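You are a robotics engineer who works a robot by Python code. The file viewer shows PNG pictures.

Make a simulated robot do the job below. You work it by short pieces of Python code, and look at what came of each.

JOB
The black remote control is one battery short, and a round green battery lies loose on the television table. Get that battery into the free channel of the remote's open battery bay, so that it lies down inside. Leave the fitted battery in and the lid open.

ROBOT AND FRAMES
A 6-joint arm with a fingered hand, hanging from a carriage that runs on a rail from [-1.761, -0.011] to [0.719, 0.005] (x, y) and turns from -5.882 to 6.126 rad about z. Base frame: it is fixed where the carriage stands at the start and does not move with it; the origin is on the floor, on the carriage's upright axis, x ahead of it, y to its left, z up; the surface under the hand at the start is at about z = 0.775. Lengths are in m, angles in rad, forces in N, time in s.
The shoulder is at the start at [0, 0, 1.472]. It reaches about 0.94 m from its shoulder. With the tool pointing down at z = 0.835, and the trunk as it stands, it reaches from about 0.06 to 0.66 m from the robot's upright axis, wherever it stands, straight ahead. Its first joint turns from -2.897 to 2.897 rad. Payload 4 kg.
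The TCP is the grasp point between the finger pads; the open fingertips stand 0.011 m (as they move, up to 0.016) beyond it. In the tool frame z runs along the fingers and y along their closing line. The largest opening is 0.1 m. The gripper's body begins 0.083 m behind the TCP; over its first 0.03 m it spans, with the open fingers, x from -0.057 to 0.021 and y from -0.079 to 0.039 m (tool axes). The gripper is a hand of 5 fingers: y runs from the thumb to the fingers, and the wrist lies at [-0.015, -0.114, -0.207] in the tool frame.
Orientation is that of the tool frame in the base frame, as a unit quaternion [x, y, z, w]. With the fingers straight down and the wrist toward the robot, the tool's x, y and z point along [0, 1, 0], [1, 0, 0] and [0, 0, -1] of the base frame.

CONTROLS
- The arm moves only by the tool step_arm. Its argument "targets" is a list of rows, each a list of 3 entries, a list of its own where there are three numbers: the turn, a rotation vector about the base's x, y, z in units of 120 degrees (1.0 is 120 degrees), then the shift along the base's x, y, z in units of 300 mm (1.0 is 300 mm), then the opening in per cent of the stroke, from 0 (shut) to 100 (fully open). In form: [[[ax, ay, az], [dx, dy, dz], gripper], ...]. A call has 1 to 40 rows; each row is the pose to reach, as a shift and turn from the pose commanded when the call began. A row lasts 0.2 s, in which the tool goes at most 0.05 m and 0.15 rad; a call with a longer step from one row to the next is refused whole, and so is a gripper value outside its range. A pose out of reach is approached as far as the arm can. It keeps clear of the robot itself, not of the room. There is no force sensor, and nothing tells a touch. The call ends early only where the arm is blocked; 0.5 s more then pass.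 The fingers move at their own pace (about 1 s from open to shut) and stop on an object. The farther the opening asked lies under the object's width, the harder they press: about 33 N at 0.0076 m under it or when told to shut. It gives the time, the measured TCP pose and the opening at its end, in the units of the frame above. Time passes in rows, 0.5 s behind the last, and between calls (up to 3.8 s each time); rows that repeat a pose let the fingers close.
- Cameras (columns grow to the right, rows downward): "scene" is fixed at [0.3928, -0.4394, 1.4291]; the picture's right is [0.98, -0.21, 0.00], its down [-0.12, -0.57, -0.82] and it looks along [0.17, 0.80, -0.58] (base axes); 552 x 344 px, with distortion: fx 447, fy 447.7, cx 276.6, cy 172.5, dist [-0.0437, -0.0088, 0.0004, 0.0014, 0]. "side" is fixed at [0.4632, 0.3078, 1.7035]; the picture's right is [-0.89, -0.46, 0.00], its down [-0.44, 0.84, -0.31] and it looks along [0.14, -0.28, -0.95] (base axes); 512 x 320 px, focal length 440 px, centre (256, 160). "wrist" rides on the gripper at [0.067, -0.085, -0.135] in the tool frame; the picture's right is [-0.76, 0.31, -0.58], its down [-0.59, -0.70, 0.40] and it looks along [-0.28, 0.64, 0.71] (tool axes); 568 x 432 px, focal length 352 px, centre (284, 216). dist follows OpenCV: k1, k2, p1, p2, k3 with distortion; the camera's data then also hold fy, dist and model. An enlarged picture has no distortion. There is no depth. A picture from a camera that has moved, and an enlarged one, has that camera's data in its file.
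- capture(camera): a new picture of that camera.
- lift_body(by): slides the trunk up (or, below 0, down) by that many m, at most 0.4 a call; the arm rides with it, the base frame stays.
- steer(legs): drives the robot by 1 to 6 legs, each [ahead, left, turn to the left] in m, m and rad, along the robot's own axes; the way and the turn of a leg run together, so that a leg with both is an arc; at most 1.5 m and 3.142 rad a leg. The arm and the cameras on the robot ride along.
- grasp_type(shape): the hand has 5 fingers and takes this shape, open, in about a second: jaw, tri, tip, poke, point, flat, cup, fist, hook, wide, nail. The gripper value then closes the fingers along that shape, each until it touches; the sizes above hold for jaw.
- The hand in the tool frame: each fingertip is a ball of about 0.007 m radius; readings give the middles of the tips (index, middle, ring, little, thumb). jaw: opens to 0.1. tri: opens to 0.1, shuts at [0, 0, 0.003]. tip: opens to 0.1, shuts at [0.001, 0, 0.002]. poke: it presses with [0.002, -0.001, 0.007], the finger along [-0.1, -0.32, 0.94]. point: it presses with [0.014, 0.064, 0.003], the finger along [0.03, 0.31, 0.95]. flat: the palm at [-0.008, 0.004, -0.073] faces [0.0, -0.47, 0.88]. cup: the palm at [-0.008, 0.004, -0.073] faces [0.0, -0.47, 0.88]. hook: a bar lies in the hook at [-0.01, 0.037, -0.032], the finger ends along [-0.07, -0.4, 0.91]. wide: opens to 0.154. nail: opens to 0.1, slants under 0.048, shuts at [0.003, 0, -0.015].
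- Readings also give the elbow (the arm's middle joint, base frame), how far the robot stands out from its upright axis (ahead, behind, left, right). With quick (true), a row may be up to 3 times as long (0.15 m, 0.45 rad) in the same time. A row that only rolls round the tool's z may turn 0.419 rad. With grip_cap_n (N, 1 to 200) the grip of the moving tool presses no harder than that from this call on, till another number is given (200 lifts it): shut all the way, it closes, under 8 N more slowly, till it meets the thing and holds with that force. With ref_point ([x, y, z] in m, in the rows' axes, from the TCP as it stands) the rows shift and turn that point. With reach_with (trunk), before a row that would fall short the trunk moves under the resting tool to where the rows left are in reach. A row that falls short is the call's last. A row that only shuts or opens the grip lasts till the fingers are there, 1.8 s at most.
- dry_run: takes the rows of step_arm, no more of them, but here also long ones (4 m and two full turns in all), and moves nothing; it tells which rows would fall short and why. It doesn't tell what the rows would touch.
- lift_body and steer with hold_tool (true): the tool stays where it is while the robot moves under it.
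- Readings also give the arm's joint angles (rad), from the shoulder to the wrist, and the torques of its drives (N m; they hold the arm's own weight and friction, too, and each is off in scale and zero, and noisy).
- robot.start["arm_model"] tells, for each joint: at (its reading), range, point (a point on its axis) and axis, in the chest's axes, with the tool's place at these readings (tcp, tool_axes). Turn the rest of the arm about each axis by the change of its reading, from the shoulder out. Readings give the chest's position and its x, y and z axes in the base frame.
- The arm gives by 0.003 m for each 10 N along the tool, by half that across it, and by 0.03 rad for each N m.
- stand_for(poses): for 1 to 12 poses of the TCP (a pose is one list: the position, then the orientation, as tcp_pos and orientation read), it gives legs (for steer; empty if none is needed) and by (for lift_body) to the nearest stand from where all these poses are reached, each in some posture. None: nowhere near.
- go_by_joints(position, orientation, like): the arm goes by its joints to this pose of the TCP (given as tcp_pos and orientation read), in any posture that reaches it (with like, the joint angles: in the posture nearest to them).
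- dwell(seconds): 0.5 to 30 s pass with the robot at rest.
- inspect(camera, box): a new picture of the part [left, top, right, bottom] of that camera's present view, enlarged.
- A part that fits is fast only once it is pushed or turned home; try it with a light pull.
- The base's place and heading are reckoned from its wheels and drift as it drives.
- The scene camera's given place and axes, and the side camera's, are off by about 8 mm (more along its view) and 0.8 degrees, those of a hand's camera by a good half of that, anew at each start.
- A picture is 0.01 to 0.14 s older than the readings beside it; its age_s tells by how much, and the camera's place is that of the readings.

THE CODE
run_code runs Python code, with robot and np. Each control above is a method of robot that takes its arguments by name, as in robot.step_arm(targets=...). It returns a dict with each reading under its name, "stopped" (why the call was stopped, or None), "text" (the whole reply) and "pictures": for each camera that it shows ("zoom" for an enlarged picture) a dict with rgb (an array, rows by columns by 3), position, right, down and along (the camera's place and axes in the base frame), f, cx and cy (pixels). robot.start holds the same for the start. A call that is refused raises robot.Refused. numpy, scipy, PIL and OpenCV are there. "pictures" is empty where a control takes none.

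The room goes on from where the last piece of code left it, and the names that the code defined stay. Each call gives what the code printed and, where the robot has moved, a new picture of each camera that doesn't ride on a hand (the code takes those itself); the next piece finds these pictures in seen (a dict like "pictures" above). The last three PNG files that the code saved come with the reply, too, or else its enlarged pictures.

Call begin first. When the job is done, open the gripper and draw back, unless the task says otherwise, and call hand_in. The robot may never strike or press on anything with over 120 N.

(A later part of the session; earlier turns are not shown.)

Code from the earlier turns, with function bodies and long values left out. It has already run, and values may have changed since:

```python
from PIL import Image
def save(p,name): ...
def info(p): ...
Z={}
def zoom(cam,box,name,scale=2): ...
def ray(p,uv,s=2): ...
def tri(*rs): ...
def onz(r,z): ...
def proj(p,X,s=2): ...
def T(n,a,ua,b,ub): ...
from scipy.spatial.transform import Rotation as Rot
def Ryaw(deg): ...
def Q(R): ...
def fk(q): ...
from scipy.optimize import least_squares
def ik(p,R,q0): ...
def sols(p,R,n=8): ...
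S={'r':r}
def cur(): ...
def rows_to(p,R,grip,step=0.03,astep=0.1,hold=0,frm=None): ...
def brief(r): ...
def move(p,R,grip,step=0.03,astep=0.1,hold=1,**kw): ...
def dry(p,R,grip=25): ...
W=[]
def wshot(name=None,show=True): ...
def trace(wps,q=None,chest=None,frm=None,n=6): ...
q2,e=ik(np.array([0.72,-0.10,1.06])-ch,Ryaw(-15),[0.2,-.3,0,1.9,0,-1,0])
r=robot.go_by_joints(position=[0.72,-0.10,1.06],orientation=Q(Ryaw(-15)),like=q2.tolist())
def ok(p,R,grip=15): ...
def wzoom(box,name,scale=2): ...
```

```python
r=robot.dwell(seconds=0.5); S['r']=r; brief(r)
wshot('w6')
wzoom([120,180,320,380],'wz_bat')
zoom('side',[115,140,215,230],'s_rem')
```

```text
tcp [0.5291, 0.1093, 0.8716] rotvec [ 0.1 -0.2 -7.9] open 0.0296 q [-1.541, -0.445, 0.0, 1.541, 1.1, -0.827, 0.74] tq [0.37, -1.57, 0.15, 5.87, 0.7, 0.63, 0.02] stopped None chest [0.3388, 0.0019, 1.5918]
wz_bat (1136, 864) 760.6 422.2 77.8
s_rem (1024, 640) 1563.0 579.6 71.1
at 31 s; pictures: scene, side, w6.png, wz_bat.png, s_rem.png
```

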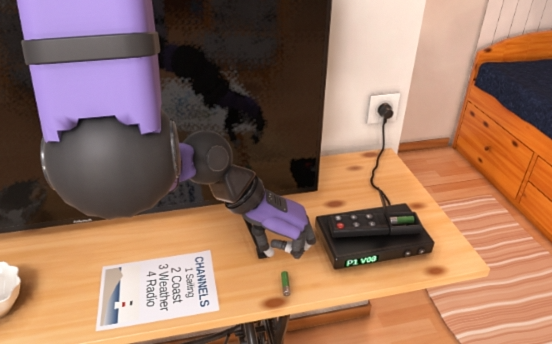

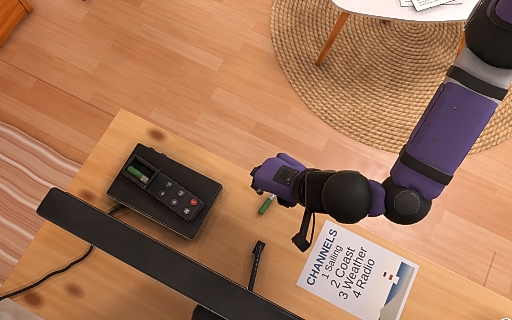

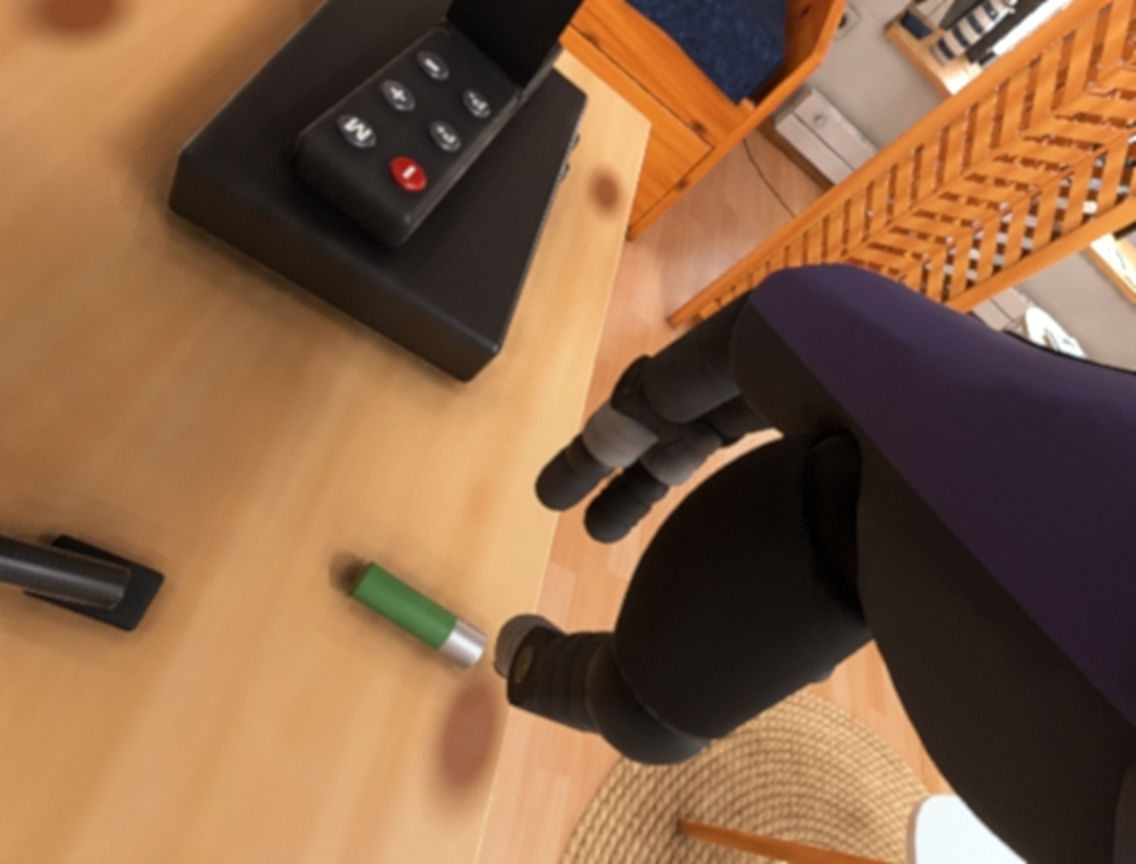

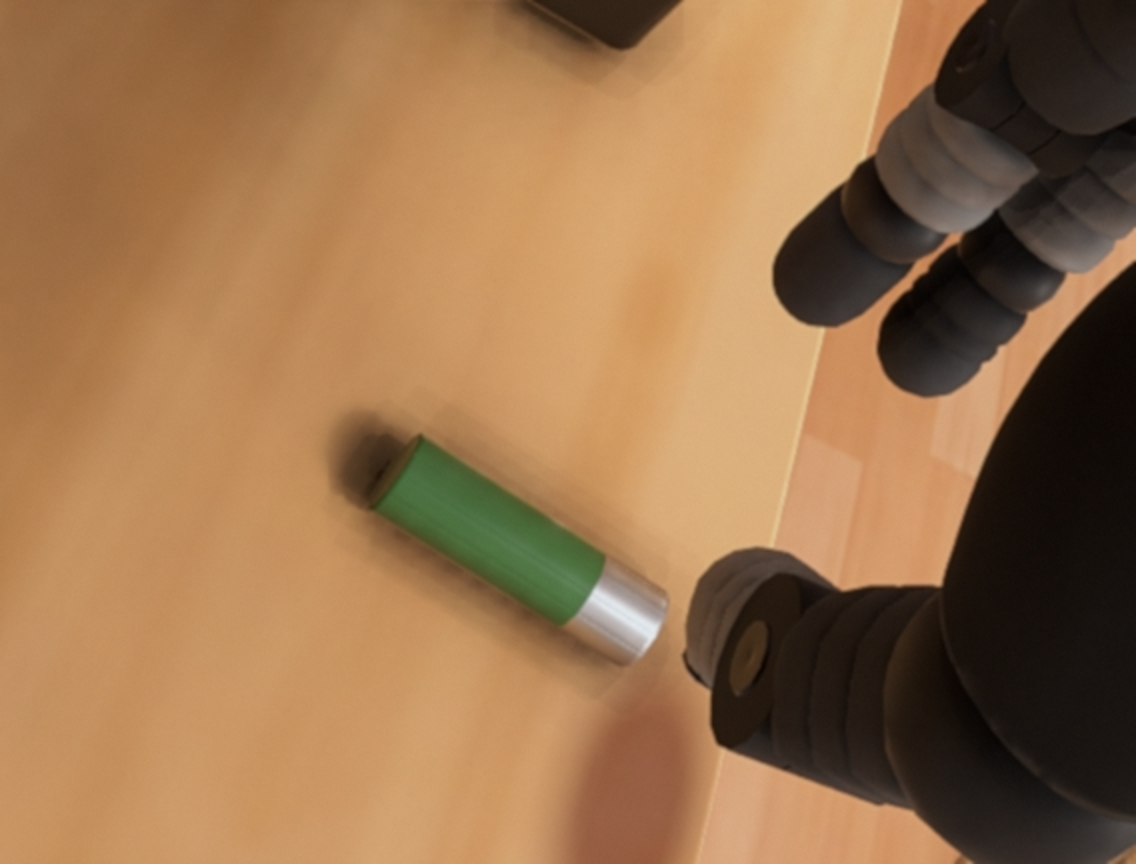

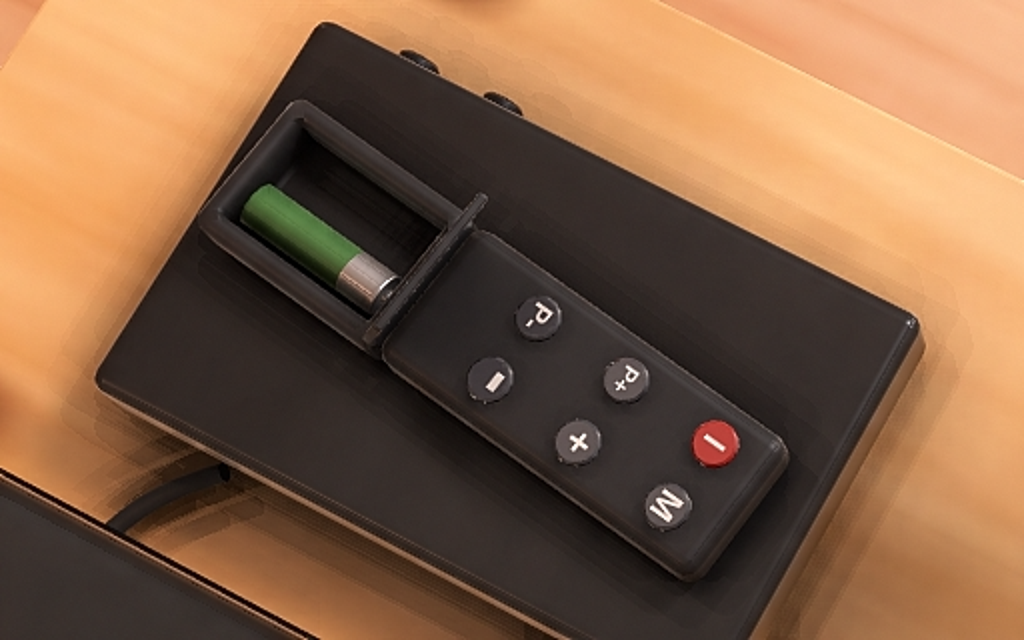

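```python
Z['w6']=W[-1]
obs={
'red':dict(w0=(85,630),w2=(56,515),w3=(145,393),w4=(462,428),w5=(467,282),w6=(408,173),s_rem=(715,442),c_wide=(511,274)),
'M':dict(w0=(48,602),w2=(44,454),w3=(185,352),w4=(467,386),w5=(445,240),w6=(357,130),s_rem=(667,506),c_wide=(504,246)),
'plus':dict(w0=(101,558),w2=(150,441),w3=(262,402),w4=(524,407),w5=(497,233),w6=(398,95),s_rem=(578,441),wz_bay=(64,158),c_wide=(560,244)),
'minus':dict(w0=(146,517),w1=(59,343),w2=(236,432),w3=(329,447),w5=(541,229),w6=(431,66),s_rem=(494,382),wz_bay=(236,274),c_bay=(42,361)),
'Pm':dict(w0=(179,542),w1=(112,382),w2=(254,483),w3=(303,493),w5=(563,265),w6=(477,102),s_rem=(538,317),wz_bay=(169,390),c_bay=(95,462),s_bay=(688,571)),
'Pp':dict(w0=(135,583),w1=(38,432),w2=(163,497),w3=(226,445),w4=(524,446),w5=(517,272),w6=(445,135),s_rem=(626,379),c_wide=(569,271)),
'tcorner':dict(w0=(445,439),w1=(475,321),w6=(650,124),s_wide=(353,25),c_wide=(1062,432)),
'lidnear':dict(wz_bay=(367,334),s_bay=(590,352),c_bay=(267,158),w5=(669,201)),
'lidfar':dict(w3=(442,377),wz_bay=(522,93),w1=(82,205),w5=(624,124),w0=(168,447),c_wide=(650,137)),
'footL':dict(w4=(10,415),w5=(66,484),w6=(132,630)),
'footR':dict(w4=(62,423),w5=(113,463),w6=(164,577)),
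'bneg':dict(wz_bat=(397,472),s_bat=(391,421),w5=(254,549),w4=(107,556),c_bat=(544,213)),
'bnub':dict(w4=(60,693),w5=(306,667),c_bat=(579,503),s_bat=(566,183)),
'knotA':dict(w0=(366,525),w1=(376,411),w6=(604,191),s_wide=(455,99),c_wide=(860,440)),
'knotB':dict(w5=(255,733),w6=(468,733),s_wide=(828,281),c_wide=(270,555)),
'knotC':dict(w3=(336,291),w4=(465,285),w5=(331,123),w2=(50,266),c_wide=(490,196)),
'bed':dict(w0=(603,374),w1=(620,338),w6=(632,240)),
'sockBL':dict(w3=(688,160),w4=(670,68),c_all=(732,254)),
'sockTR':dict(w3=(851,152),w4=(811,34),c_all=(795,193)),
'tvBR':dict(w3=(260,180),w4=(431,220),w5=(307,73),c_all=(635,383)),
}
tipobs=[('wz_bat',W[-1]['tips'][0],(822,277)),('wz_bat',W[-1]['tips'][1],(928,347)),('wz_bay',W[3]['tips'][0],(793,429)),('wz_bay',W[3]['tips'][1],(920,518))]
def camR(p): 
    M=np.array([p['right'],p['down'],p['along']]).T; return Rot.from_matrix(M).as_matrix()
CAL={'w':np.zeros(6),'s':np.zeros(6),'c':np.zeros(6)}
def corr(name,cal=None,extra=None):
    p=dict(Z[name]); e=(cal or CAL)[name[0]]
    if extra is not None: e=e+extra
    M=camR(p); p['position']=np.array(p['position'])+M@e[:3]; M=M@Rot.from_rotvec(e[3:]).as_matrix()
    p['right'],p['down'],p['along']=M.T; return p
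def bundle(verbose=True):
    global CAL,PT
    names=list(obs); X0=[tri(*[ray(corr(k),uv) for k,uv in obs[n].items()])[0] for n in names]
    views=sorted({k for n in names for k in obs[n]}|{t[0] for t in tipobs})
    grp=lambda k:{'wz_bay':'w3','wz_bat':'w6'}.get(k,k)
    wv=sorted({grp(k) for k in views if k[0]=='w'})
    def f(x,det=False):
        cal={'w':x[:6],'s':x[6:12],'c':x[12:18]}; ex=x[18:18+6*len(wv)].reshape(-1,6); X=x[18+6*len(wv):].reshape(-1,3)
        C={k:corr(k,cal,ex[wv.index(grp(k))] if k[0]=='w' else None) for k in views}; res=[]
        for n,P in zip(names,X):
            sg=2.5 if n.startswith('knot') else 1.2
            for k,uv in obs[n].items():
                e=(proj(C[k],P)-uv); s=sg*max(1,(Z[k]['f']/500)**.5); res+=list(e/s)
                if det and np.abs(e/s).max()>2: print('  big',n,k,e.round(1))
        for k,t,uv in tipobs:
            e=proj(corr(k,cal),Z[k]['tcp']+Z[k]['R']@t)-uv; res+=list(e/6)
            if det: print('  tip',e.round(1))
        res+=list(x[:3]/.004)+list(x[3:6]/.008)+list(x[6:9]/.009)+list(x[9:12]/.014)+list(x[12:15]/.009)+list(x[15:18]/.014)
        res+=list((ex/np.array([.0005]*3+[.002]*3)).ravel())
        return np.array(res)
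    x0=np.r_[CAL['w'],CAL['s'],CAL['c'],np.zeros(6*len(wv)),np.ravel(X0)]
    s=least_squares(f,x0,loss='soft_l1',x_scale=0.001,max_nfev=40); x=s.x; f(x,True)
    CAL={'w':x[:6],'s':x[6:12],'c':x[12:18]}; PT=dict(zip(names,x[18+6*len(wv):].reshape(-1,3)))
    print(CAL,'rms',np.sqrt(np.mean(s.fun**2)))
    if verbose:
        print(dict(zip(wv,x[18:18+6*len(wv)].reshape(-1,6))))
        for n in names: print(n,PT[n])
bundle()
```

```text
tip [-8.4  0.7]
  tip [-9.9 -4.1]
  tip [18.1 10.4]
  tip [ 5.2 -5.7]
{'w': array([ 0.0029, -0.0011, -0.0095,  0.0021, -0.0064,  0.0033]), 's': array([0.0019, 0.0011, 0.0019, 0.0055, 0.0025, 0.0015]), 'c': array([-0.0011, -0.0031,  0.0099,  0.0075,  0.012 ,  0.0019])} rms 0.5365022106378013
{'w0': array([ 0.    ,  0.0001,  0.    , -0.001 , -0.0003, -0.0008]), 'w1': array([ 0.0001, -0.0002,  0.0001,  0.0004,  0.0011,  0.0005]), 'w2': array([-0.0001, -0.0005, -0.    ,  0.0022, -0.0007,  0.001 ]), 'w3': array([-0.0003,  0.0001, -0.0001, -0.0004, -0.0009, -0.0005]), 'w4': array([ 0.0003,  0.    ,  0.0002, -0.0014,  0.0015,  0.0003]), 'w5': array([-0.0001,  0.0003, -0.0002, -0.0009, -0.0013, -0.0006]), 'w6': array([-0.0001, -0.    , -0.0002,  0.0014,  0.0001,  0.0006])}
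red [0.6629 0.1888 0.8364]
M [0.6657 0.2108 0.837 ]
plus [0.6972 0.2066 0.8371]
minus [0.7272 0.2027 0.8368]
Pm [0.726  0.1803 0.8368]
Pp [0.6944 0.1846 0.8368]
tcorner [0.9348 0.067  0.7784]
lidnear [0.7369 0.1679 0.9009]
lidfar [0.743  0.2116 0.9008]
footL [0.499  0.1888 0.7814]
footR [0.5153 0.1889 0.7816]
bneg [0.5379 0.1357 0.7852]
bnub [0.5308 0.087  0.7841]
knotA [0.8276 0.0861 0.778 ]
knotB [0.5062 0.0788 0.7781]
knotC [0.7006 0.3218 0.7787]
bed [ 1.9609 -0.3595  0.0144]
sockBL [0.8621 0.5449 0.8498]
sockTR [0.9434 0.5487 0.9291]
tvBR [0.6498 0.3023 0.8399]
at 31 s; pictures: none, as the robot has not moved
```

```python
print(W[3]['tips'],W[-1]['tips'])
d=PT['bneg']-PT['bnub']; print(np.linalg.norm(d),np.degrees(np.arctan2(d[1],d[0])))
bc=(PT['bneg']+PT['bnub'])/2
move([bc[0],bc[1],0.825],Ryaw(-8.3),30,step=0.015,hold=2)
def zoomat(cam,X,name,half=40):
    ref='c_all' if cam=='scene' else 's_all'; c=proj(corr(ref),X,1); h=half*0.625
    return zoom(cam,[int(c[0]-half),int(c[1]-h),int(c[0]+half),int(c[1]+h)],name)
def mark(name,pts,out=None):
    import cv2
    im=cv2.resize(np.ascontiguousarray(Z[name]['rgb']),None,fx=2,fy=2,interpolation=cv2.INTER_CUBIC); C=corr(name)
    for X,rad in pts:
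        u=proj(C,X); z=(np.array(X)-C['position'])@C['along']; rr=max(2,int(round(2*C['f']*rad/z)))
        cv2.circle(im,(int(round(u[0])),int(round(u[1]))),rr,(255,0,0),1,cv2.LINE_AA); print(name,u.round(0),rr)
    Image.fromarray(im).save((out or name)+'.png')
def tipsW():
    p,R=cur(); return [p+R@np.array(t) for t in S['r']['fingertips']]
r=robot.dwell(seconds=0.5); S['r']=r; brief(r); print(r['fingertips'])
tw=tipsW(); tp=[(tw[i],.007) for i in (0,1,4)]
zoomat('scene',cur()[0]-[0,0,.01],'c_h1',45); mark('c_h1',tp)
zoomat('side',cur()[0],'s_h1',45); mark('s_h1',tp)
wzoom([170,200,350,380],'wz_h1'); mark('wz_h1',tp+[(PT['bneg'],0.001),(PT['bnub'],0.001)])
```

```text
[[ 0.0072  0.0146  0.0037]
 [-0.0086  0.0158  0.0039]
 [-0.0239 -0.0184 -0.0405]
 [-0.0329 -0.0159 -0.049 ]
 [ 0.0001 -0.0152  0.0031]] [[ 0.0085  0.0209  0.0049]
 [-0.0083  0.0218  0.0041]
 [-0.0239 -0.0184 -0.0405]
 [-0.0329 -0.0159 -0.049 ]
 [-0.0002 -0.0234  0.0026]]
0.049238212950684826 81.73808561295706
tcp [0.5344, 0.1119, 0.8244] rotvec [ 0.1 -0.2 -8.4] open 0.0296 q [-1.436, -0.37, 0.0, 1.328, 0.93, -0.714, 0.866] tq [-0.16, -0.8, 0.04, 5.54, 1.02, 0.47, 0.03] stopped None chest [0.3388, 0.0019, 1.5918]
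tcp [0.5343, 0.1119, 0.8245] rotvec [ 0.1 -0.2 -8.4] open 0.0296 q [-1.438, -0.37, 0.0, 1.328, 0.93, -0.714, 0.866] tq [0.24, -0.67, -0.03, 5.47, 0.96, 0.52, 0.05] stopped None chest [0.3388, 0.0019, 1.5918]
[[0.0085, 0.0209, 0.0049], [-0.0083, 0.0218, 0.0041], [-0.0239, -0.0184, -0.0405], [-0.0329, -0.0159, -0.049], [-0.0002, -0.0234, 0.0026]]
c_h1 (1104, 694) 2705.3 219.3 -420.6
c_h1 [684. 294.] 47
c_h1 [703. 374.] 47
c_h1 [394. 342.] 47
s_h1 (1024, 640) 2500.8 193.4 -61.9
s_h1 [399. 302.] 39
s_h1 [449. 225.] 39
s_h1 [628. 402.] 39
wz_h1 (1136, 864) 845.1 341.6 38.4
wz_h1 [649. 223.] 61
wz_h1 [764. 295.] 59
wz_h1 [587. 604.] 71
wz_h1 [333. 382.] 8
wz_h1 [645. 589.] 8
at 33 s; pictures: scene, side, c_h1.png, s_h1.png, wz_h1.png
```

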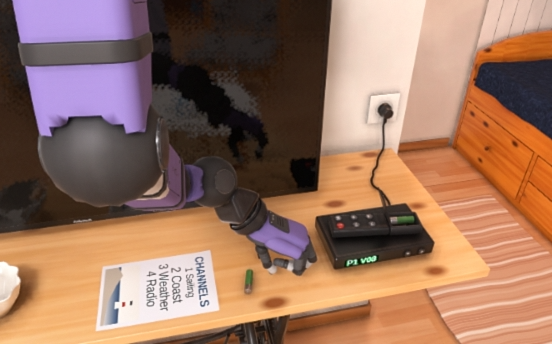

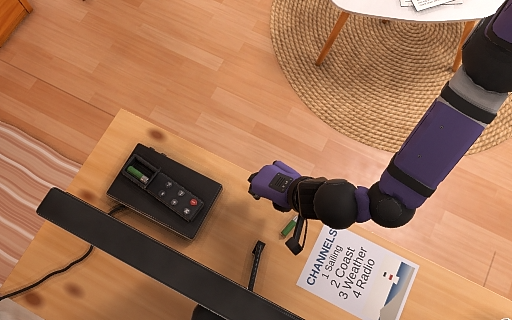

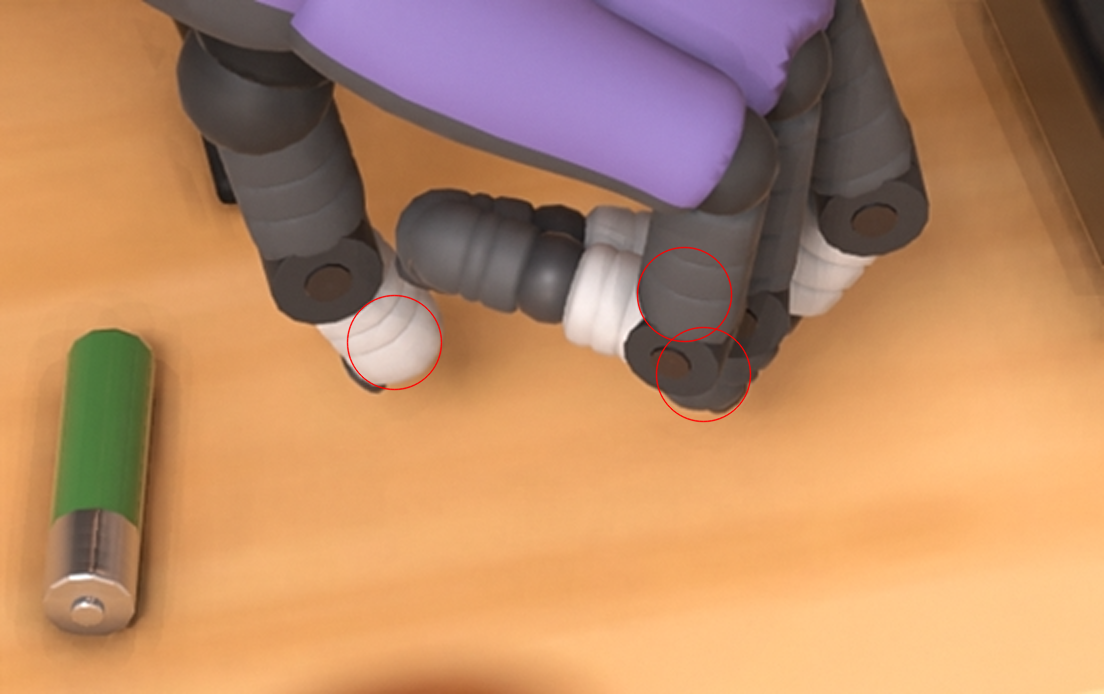

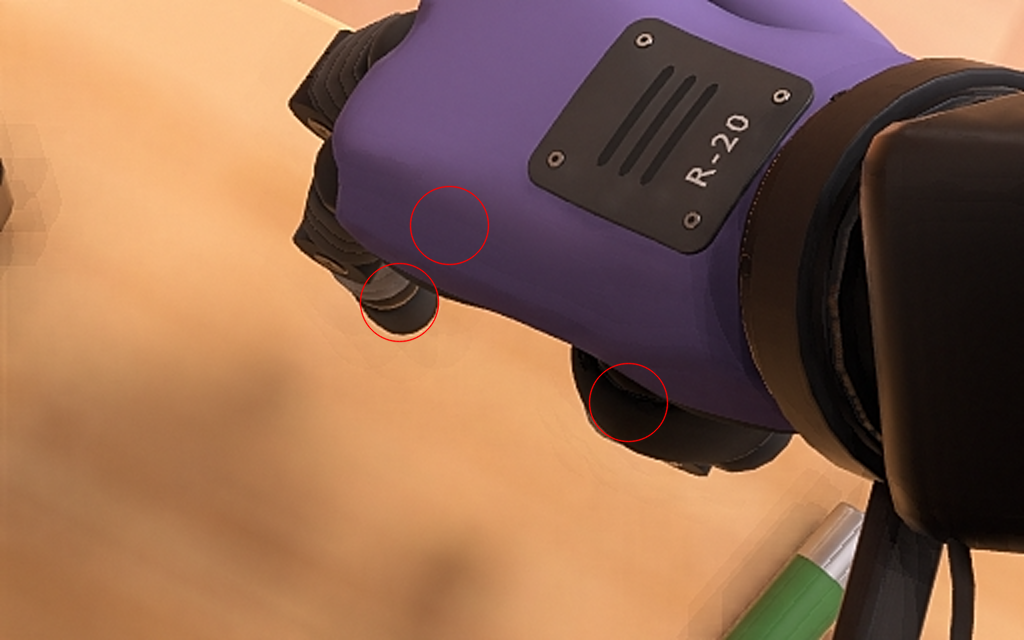

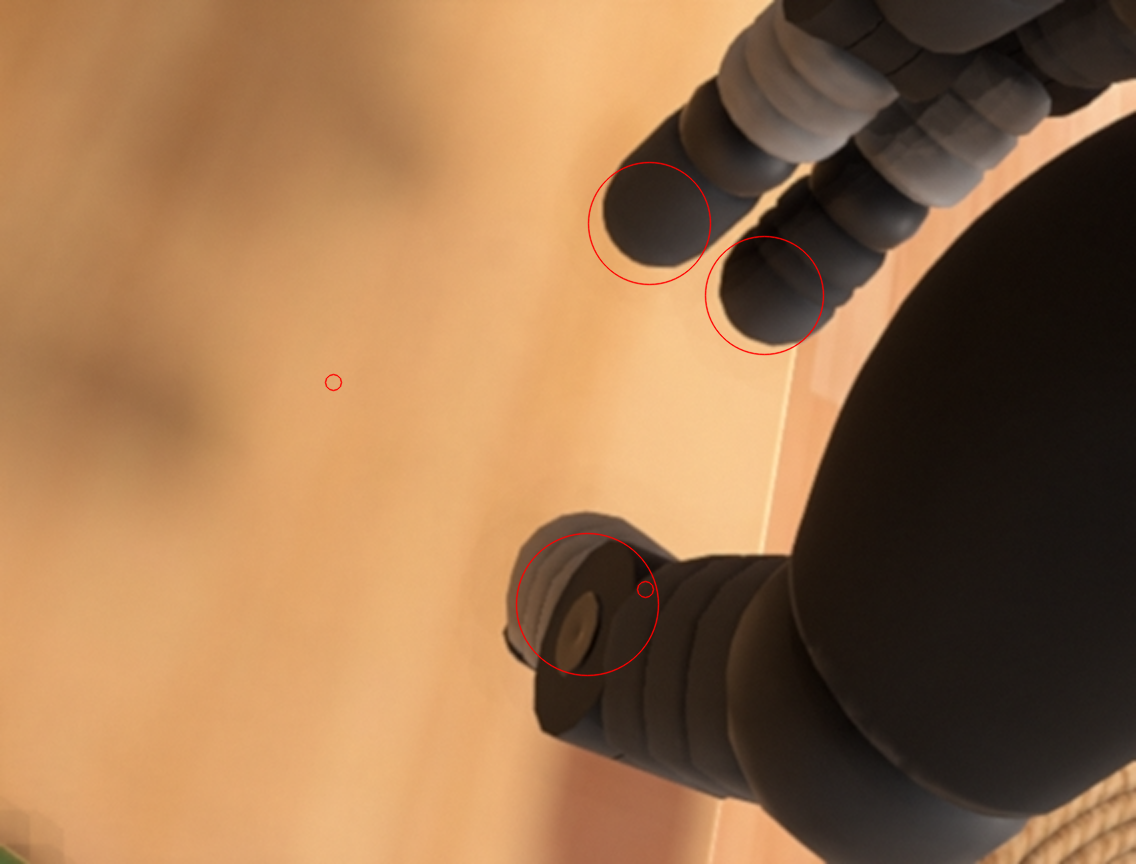

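```python
import cv2
def green(name):
    im=Z[name]['rgb'].astype(int); m=((im[...,1]>im[...,0]+15)&(im[...,1]>im[...,2]+15)).astype('uint8')
    n,l,st,ce=cv2.connectedComponentsWithStats(m); k=1+np.argmax(st[1:,4]); return (ce[k]+.5)*2,st[k,4]
X=onz(ray(corr('c_h1'),(100,480)),0.785); print(X)
for i in range(2):
    zoomat('scene',X,'c_b2',40); print(green('c_b2'))
    r=robot.dwell(seconds=1.5); S['r']=r
zoomat('scene',X,'c_b2',40); print(green('c_b2'))
zoomat('side',X,'s_b2',40)
wshot('w7')
```

```text
[0.4684 0.1304 0.785 ]
c_b2 (1104, 694) 3068.0 459.8 -565.9
(array([538.0192, 302.8866]), np.int32(3899))
c_b2 (1104, 694) 3068.0 459.8 -565.9
(array([538.0269, 302.8907]), np.int32(3897))
c_b2 (1104, 694) 3068.0 459.8 -565.9
(array([538.0156, 302.8759]), np.int32(3899))
s_b2 (1024, 640) 2813.4 32.0 -256.0
at 36 s; pictures: scene, side, c_b2.png, s_b2.png, w7.png
```

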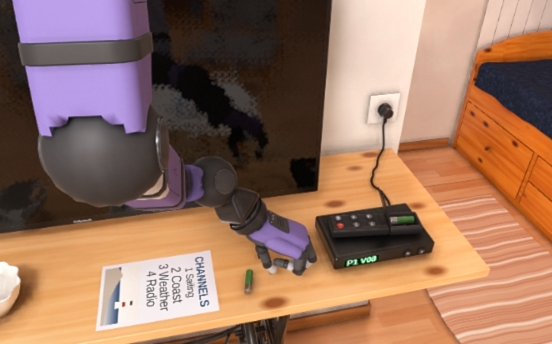

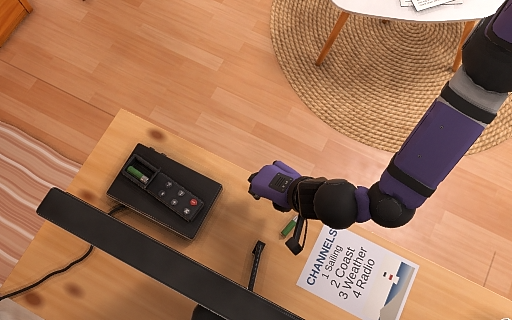

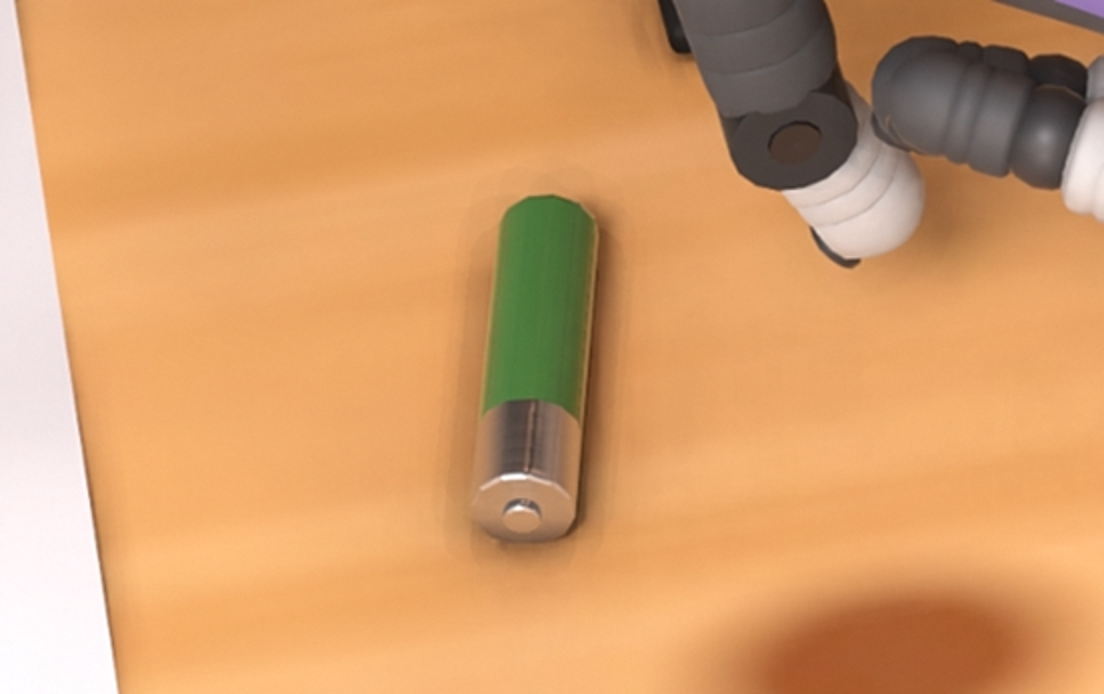

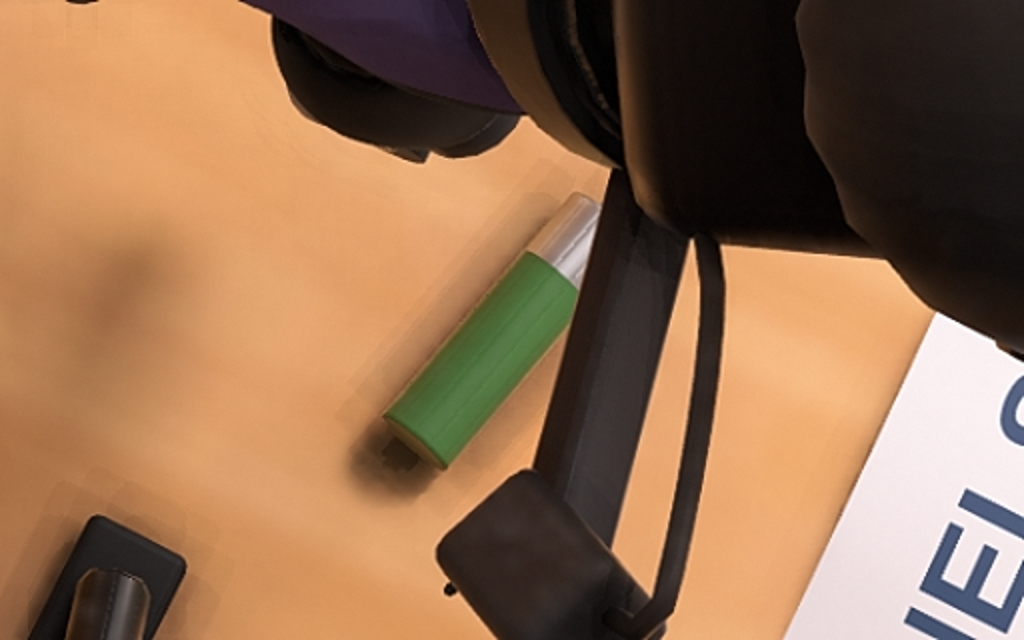

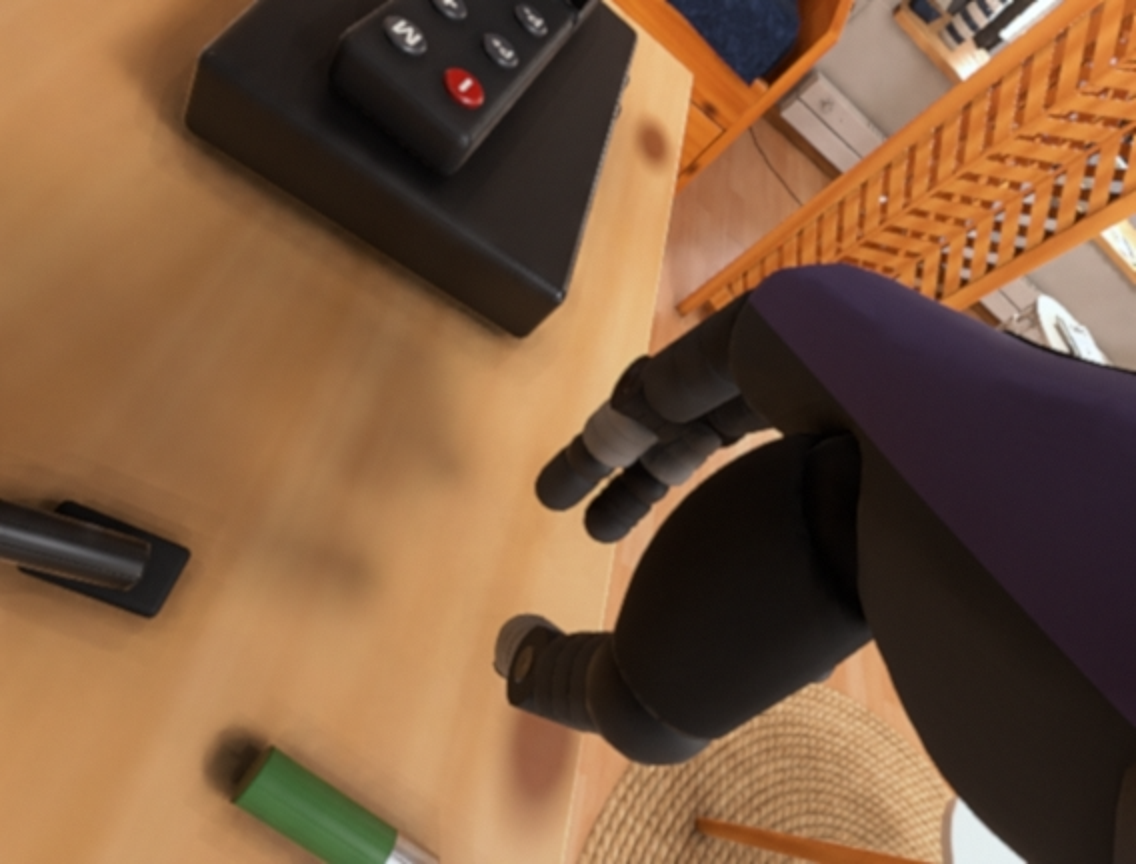

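```python
def TT(n,**kw):
    x,e=tri(*[ray(corr(k),uv) for k,uv in kw.items()]); print(n,x,e); return x
bn=TT('neg',s_b2=(416,442),w7=(254,775),c_b2=(549,228))
bp=onz(ray(corr('c_b2'),(524,508)),0.7847); print('pos face',bp)
d=bn-bp; ang=np.degrees(np.arctan2(d[1],d[0])); print(np.linalg.norm(d),ang)
bc=(bn+bp)/2; print(bc)
p,R=cur()
move([p[0],p[1],0.84],R,30,step=0.01)
if ok([bc[0],bc[1],0.84],Ryaw(ang-90),30):
    move([bc[0],bc[1],0.84],Ryaw(ang-90),30,step=0.012,astep=0.05,hold=2)
    trace([([bc[0],bc[1],0.788],Ryaw(ang-90))],n=3)
r=robot.dwell(seconds=0.5); S['r']=r
wzoom([150,220,330,400],'wz_b3'); mark('wz_b3',[(bn,.001),(bp,.001)])
```

```text
neg [0.4745 0.155  0.7844] [0.0006, 0.0006, 0.0001]
pos face [0.4629 0.1072 0.7847]
0.0491669573729706 76.35383750174593
[0.4687 0.1311 0.7846]
tcp [0.5342, 0.1122, 0.84] rotvec [ 0.1 -0.2 -8.4] open 0.0296 q [-1.45, -0.394, 0.0, 1.4, 0.972, -0.747, 0.819] tq [-0.22, -0.08, 0.19, 5.27, 0.99, 0.57, 0.1] stopped None chest [0.3388, 0.0019, 1.5918]
tcp [0.4704, 0.1318, 0.8411] rotvec [ -0.4   0.1 -13.6] open 0.0296 q [-2.004, -0.323, 0.0, 1.307, 1.3, -1.066, 1.084] tq [0.63, 0.17, 0.07, 4.89, 0.93, 0.44, 0.02] stopped None chest [0.3388, 0.002, 1.5918]
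[0.47  0.132 0.823] [-1.99 -0.31  0.    1.24  1.2  -1.04  1.18] 0.0
[0.469 0.131 0.806] [-1.97 -0.29  0.    1.15  1.11 -1.    1.28] 0.0
[0.469 0.131 0.788] [-1.95 -0.26  0.    1.06  1.02 -0.96  1.37] 0.0

wz_b3 (1136, 864) 845.1 389.6 -9.6
wz_b3 [365. 316.] 8
wz_b3 [669. 512.] 7
at 39 s; pictures: scene, side, wz_b3.png
```

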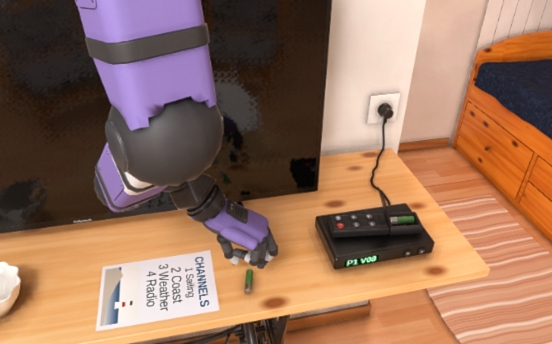

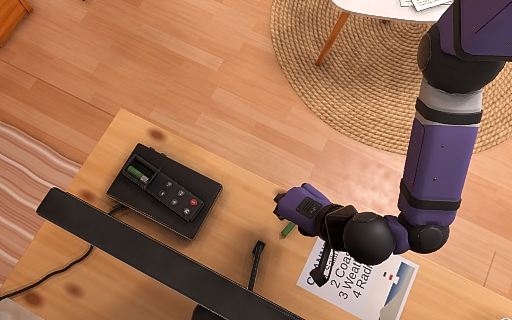

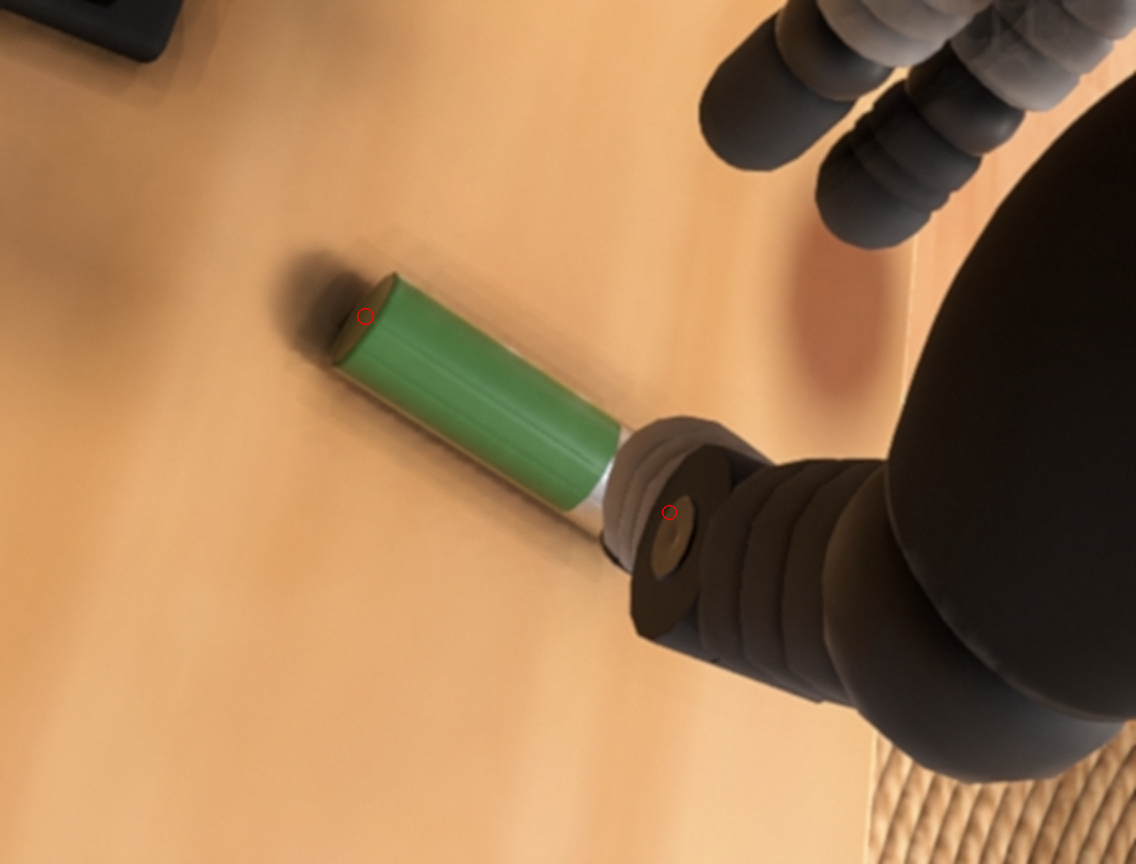

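```python
Rg=Ryaw(ang-90)
move([bc[0],bc[1],0.815],Rg,30,step=0.007,hold=2)
zoomat('scene',bc,'c_b4',40); print(green('c_b4'))
move([bc[0],bc[1],0.799],Rg,30,step=0.004,hold=2)
r=robot.dwell(seconds=0.5); S['r']=r; brief(r); print(r['fingertips'])
tw=tipsW(); tp=[(tw[i],.007) for i in (0,1,4)]
zoomat('scene',bc,'c_b4',40); mark('c_b4',tp+[(bn,.001),(bp,.001)])
wzoom([170,200,350,380],'wz_b4'); mark('wz_b4',tp+[(bn,.001),(bp,.001)])
```

```text
tcp [0.466, 0.1306, 0.8141] rotvec [  0.    0.2 -13.5] open 0.0296 q [-2.011, -0.304, 0.0, 1.201, 1.154, -1.033, 1.262] tq [0.49, -0.55, 0.03, 4.58, 1.06, 0.19, 0.01] stopped None chest [0.3388, 0.0019, 1.5918]
c_b4 (1104, 694) 3068.0 459.8 -559.0
(array([530.139 , 360.2725]), np.int32(2051))
tcp [0.4704, 0.1307, 0.799] rotvec [  0.    0.3 -14. ] open 0.0296 q [-1.953, -0.278, 0.0, 1.126, 1.066, -0.984, 1.319] tq [-0.14, 0.93, 0.06, 3.89, 1.0, 0.23, 0.09] stopped None chest [0.3389, 0.0019, 1.5918]
tcp [0.4704, 0.1308, 0.799] rotvec [  0.    0.3 -14. ] open 0.0296 q [-1.953, -0.278, 0.0, 1.126, 1.066, -0.984, 1.319] tq [0.15, 0.49, 0.04, 4.18, 1.05, 0.21, 0.06] stopped None chest [0.3388, 0.0019, 1.5918]
[[0.0085, 0.0209, 0.0049], [-0.0083, 0.0218, 0.0041], [-0.0239, -0.0184, -0.0405], [-0.0329, -0.0159, -0.049], [-0.0002, -0.0234, 0.0026]]
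c_b4 (1104, 694) 3068.0 459.8 -559.0
c_b4 [706. 286.] 52
c_b4 [706. 378.] 53
c_b4 [373. 315.] 52
c_b4 [550. 242.] 7
c_b4 [524. 522.] 8
wz_b4 (1136, 864) 845.1 341.6 38.4
wz_b4 [641. 218.] 61
wz_b4 [757. 290.] 59
wz_b4 [577. 599.] 71
wz_b4 [410. 324.] 9
wz_b4 [754. 552.] 9
at 43 s; pictures: scene, side, c_b4.png, wz_b4.png
```

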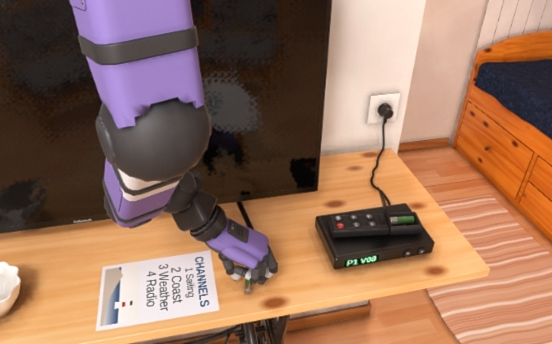

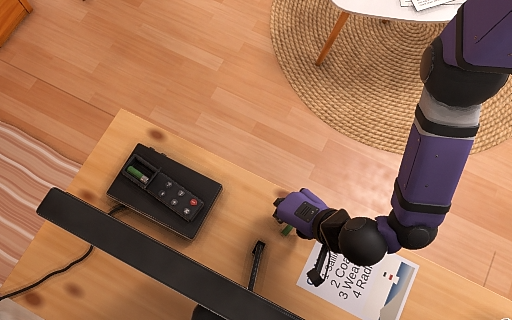

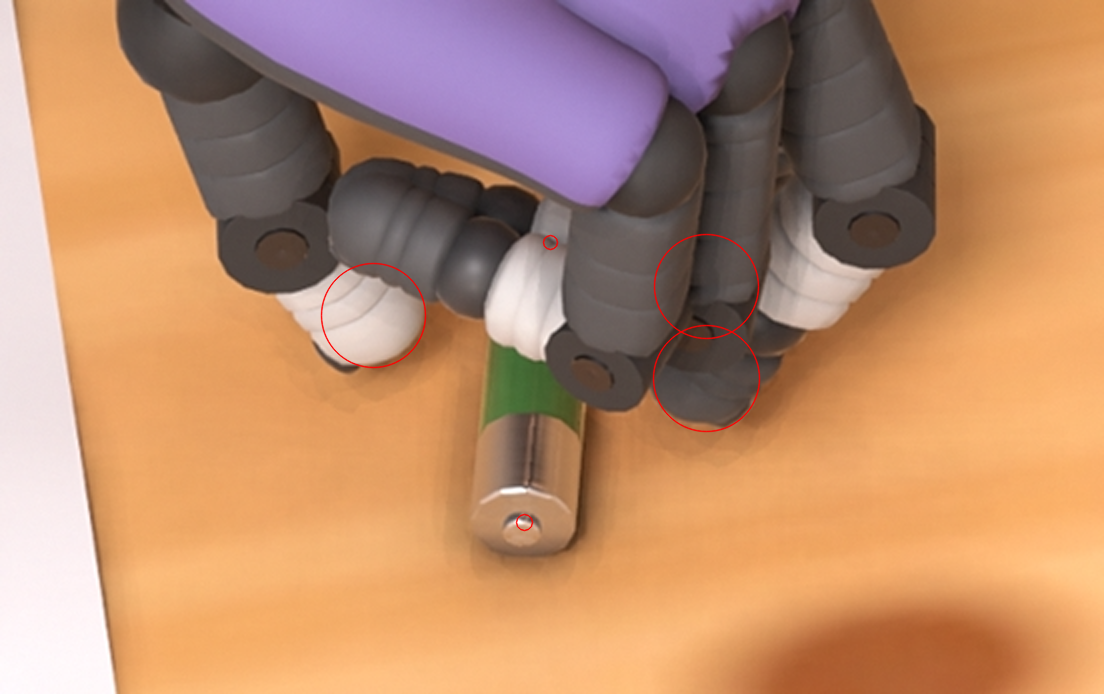

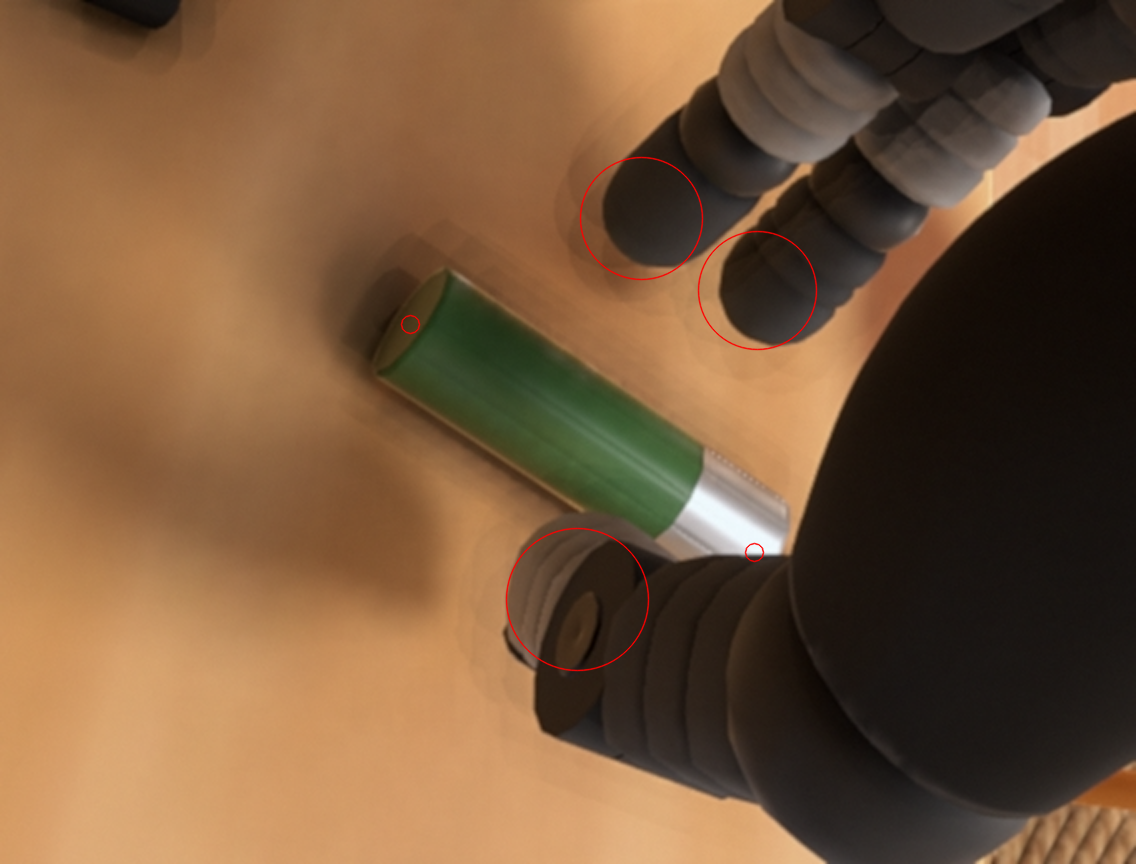

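```python
def rel(dp,grip,rv=(0,0,0),step=0.003,astep=0.05,hold=2,**kw):
    dp=np.array(dp,float);rv=np.array(rv,float)
    n=max(1,int(np.ceil(max(np.linalg.norm(dp)/step,np.linalg.norm(rv)/astep))))
    rows=[[(rv*k/n/np.radians(120)).tolist(),(dp*k/n/0.3).tolist(),grip] for k in range(1,n+1)]
    r=robot.step_arm(targets=rows+[rows[-1]]*hold,**kw); S['r']=r; brief(r); print('   tips',[r['fingertips'][i] for i in (0,1,4)]); return r
rel([-0.0005,0,-0.006],30)
rel([0,0,-0.002],30)
rel([0,0,-0.0015],30)
tw=tipsW(); tp=[(tw[i],.007) for i in (0,1,4)]
zoomat('scene',bc,'c_b4',40); mark('c_b4',tp+[(bn,.001),(bp,.001)])
wzoom([170,200,350,380],'wz_b4')
```

```text
tcp [0.469, 0.131, 0.7933] rotvec [  0.1   0.2 -14. ] open 0.0296 q [-1.953, -0.267, 0.0, 1.091, 1.037, -0.97, 1.356] tq [0.2, 0.27, -0.01, 4.31, 1.13, 0.09, 0.02] stopped None chest [0.3388, 0.0019, 1.5918]
   tips [[0.0085, 0.0209, 0.0049], [-0.0083, 0.0218, 0.0041], [-0.0002, -0.0234, 0.0026]]
tcp [0.4692, 0.1302, 0.7921] rotvec [  0.1   0.2 -14. ] open 0.0296 q [-1.95, -0.264, 0.0, 1.08, 1.028, -0.965, 1.365] tq [0.1, 0.23, 0.02, 4.34, 1.08, 0.11, 0.05] stopped None chest [0.3388, 0.0019, 1.5918]
   tips [[0.0085, 0.0209, 0.0049], [-0.0083, 0.0218, 0.0041], [-0.0002, -0.0234, 0.0026]]
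tcp [0.4683, 0.1306, 0.7891] rotvec [  0.    0.3 -14. ] open 0.0296 q [-1.946, -0.26, 0.0, 1.072, 1.019, -0.962, 1.372] tq [0.21, 0.59, 0.0, 4.05, 1.05, 0.16, 0.07] stopped None chest [0.3388, 0.0019, 1.5918]
   tips [[0.0085, 0.0209, 0.0049], [-0.0083, 0.0218, 0.0041], [-0.0002, -0.0234, 0.0026]]
c_b4 (1104, 694) 3068.0 459.8 -559.0
c_b4 [693. 340.] 51
c_b4 [692. 432.] 52
c_b4 [361. 368.] 52
c_b4 [550. 242.] 7
c_b4 [524. 522.] 8
wz_b4 (1136, 864) 845.1 341.6 38.4
at 45 s; pictures: scene, side, c_b4.png, wz_b4.png
```

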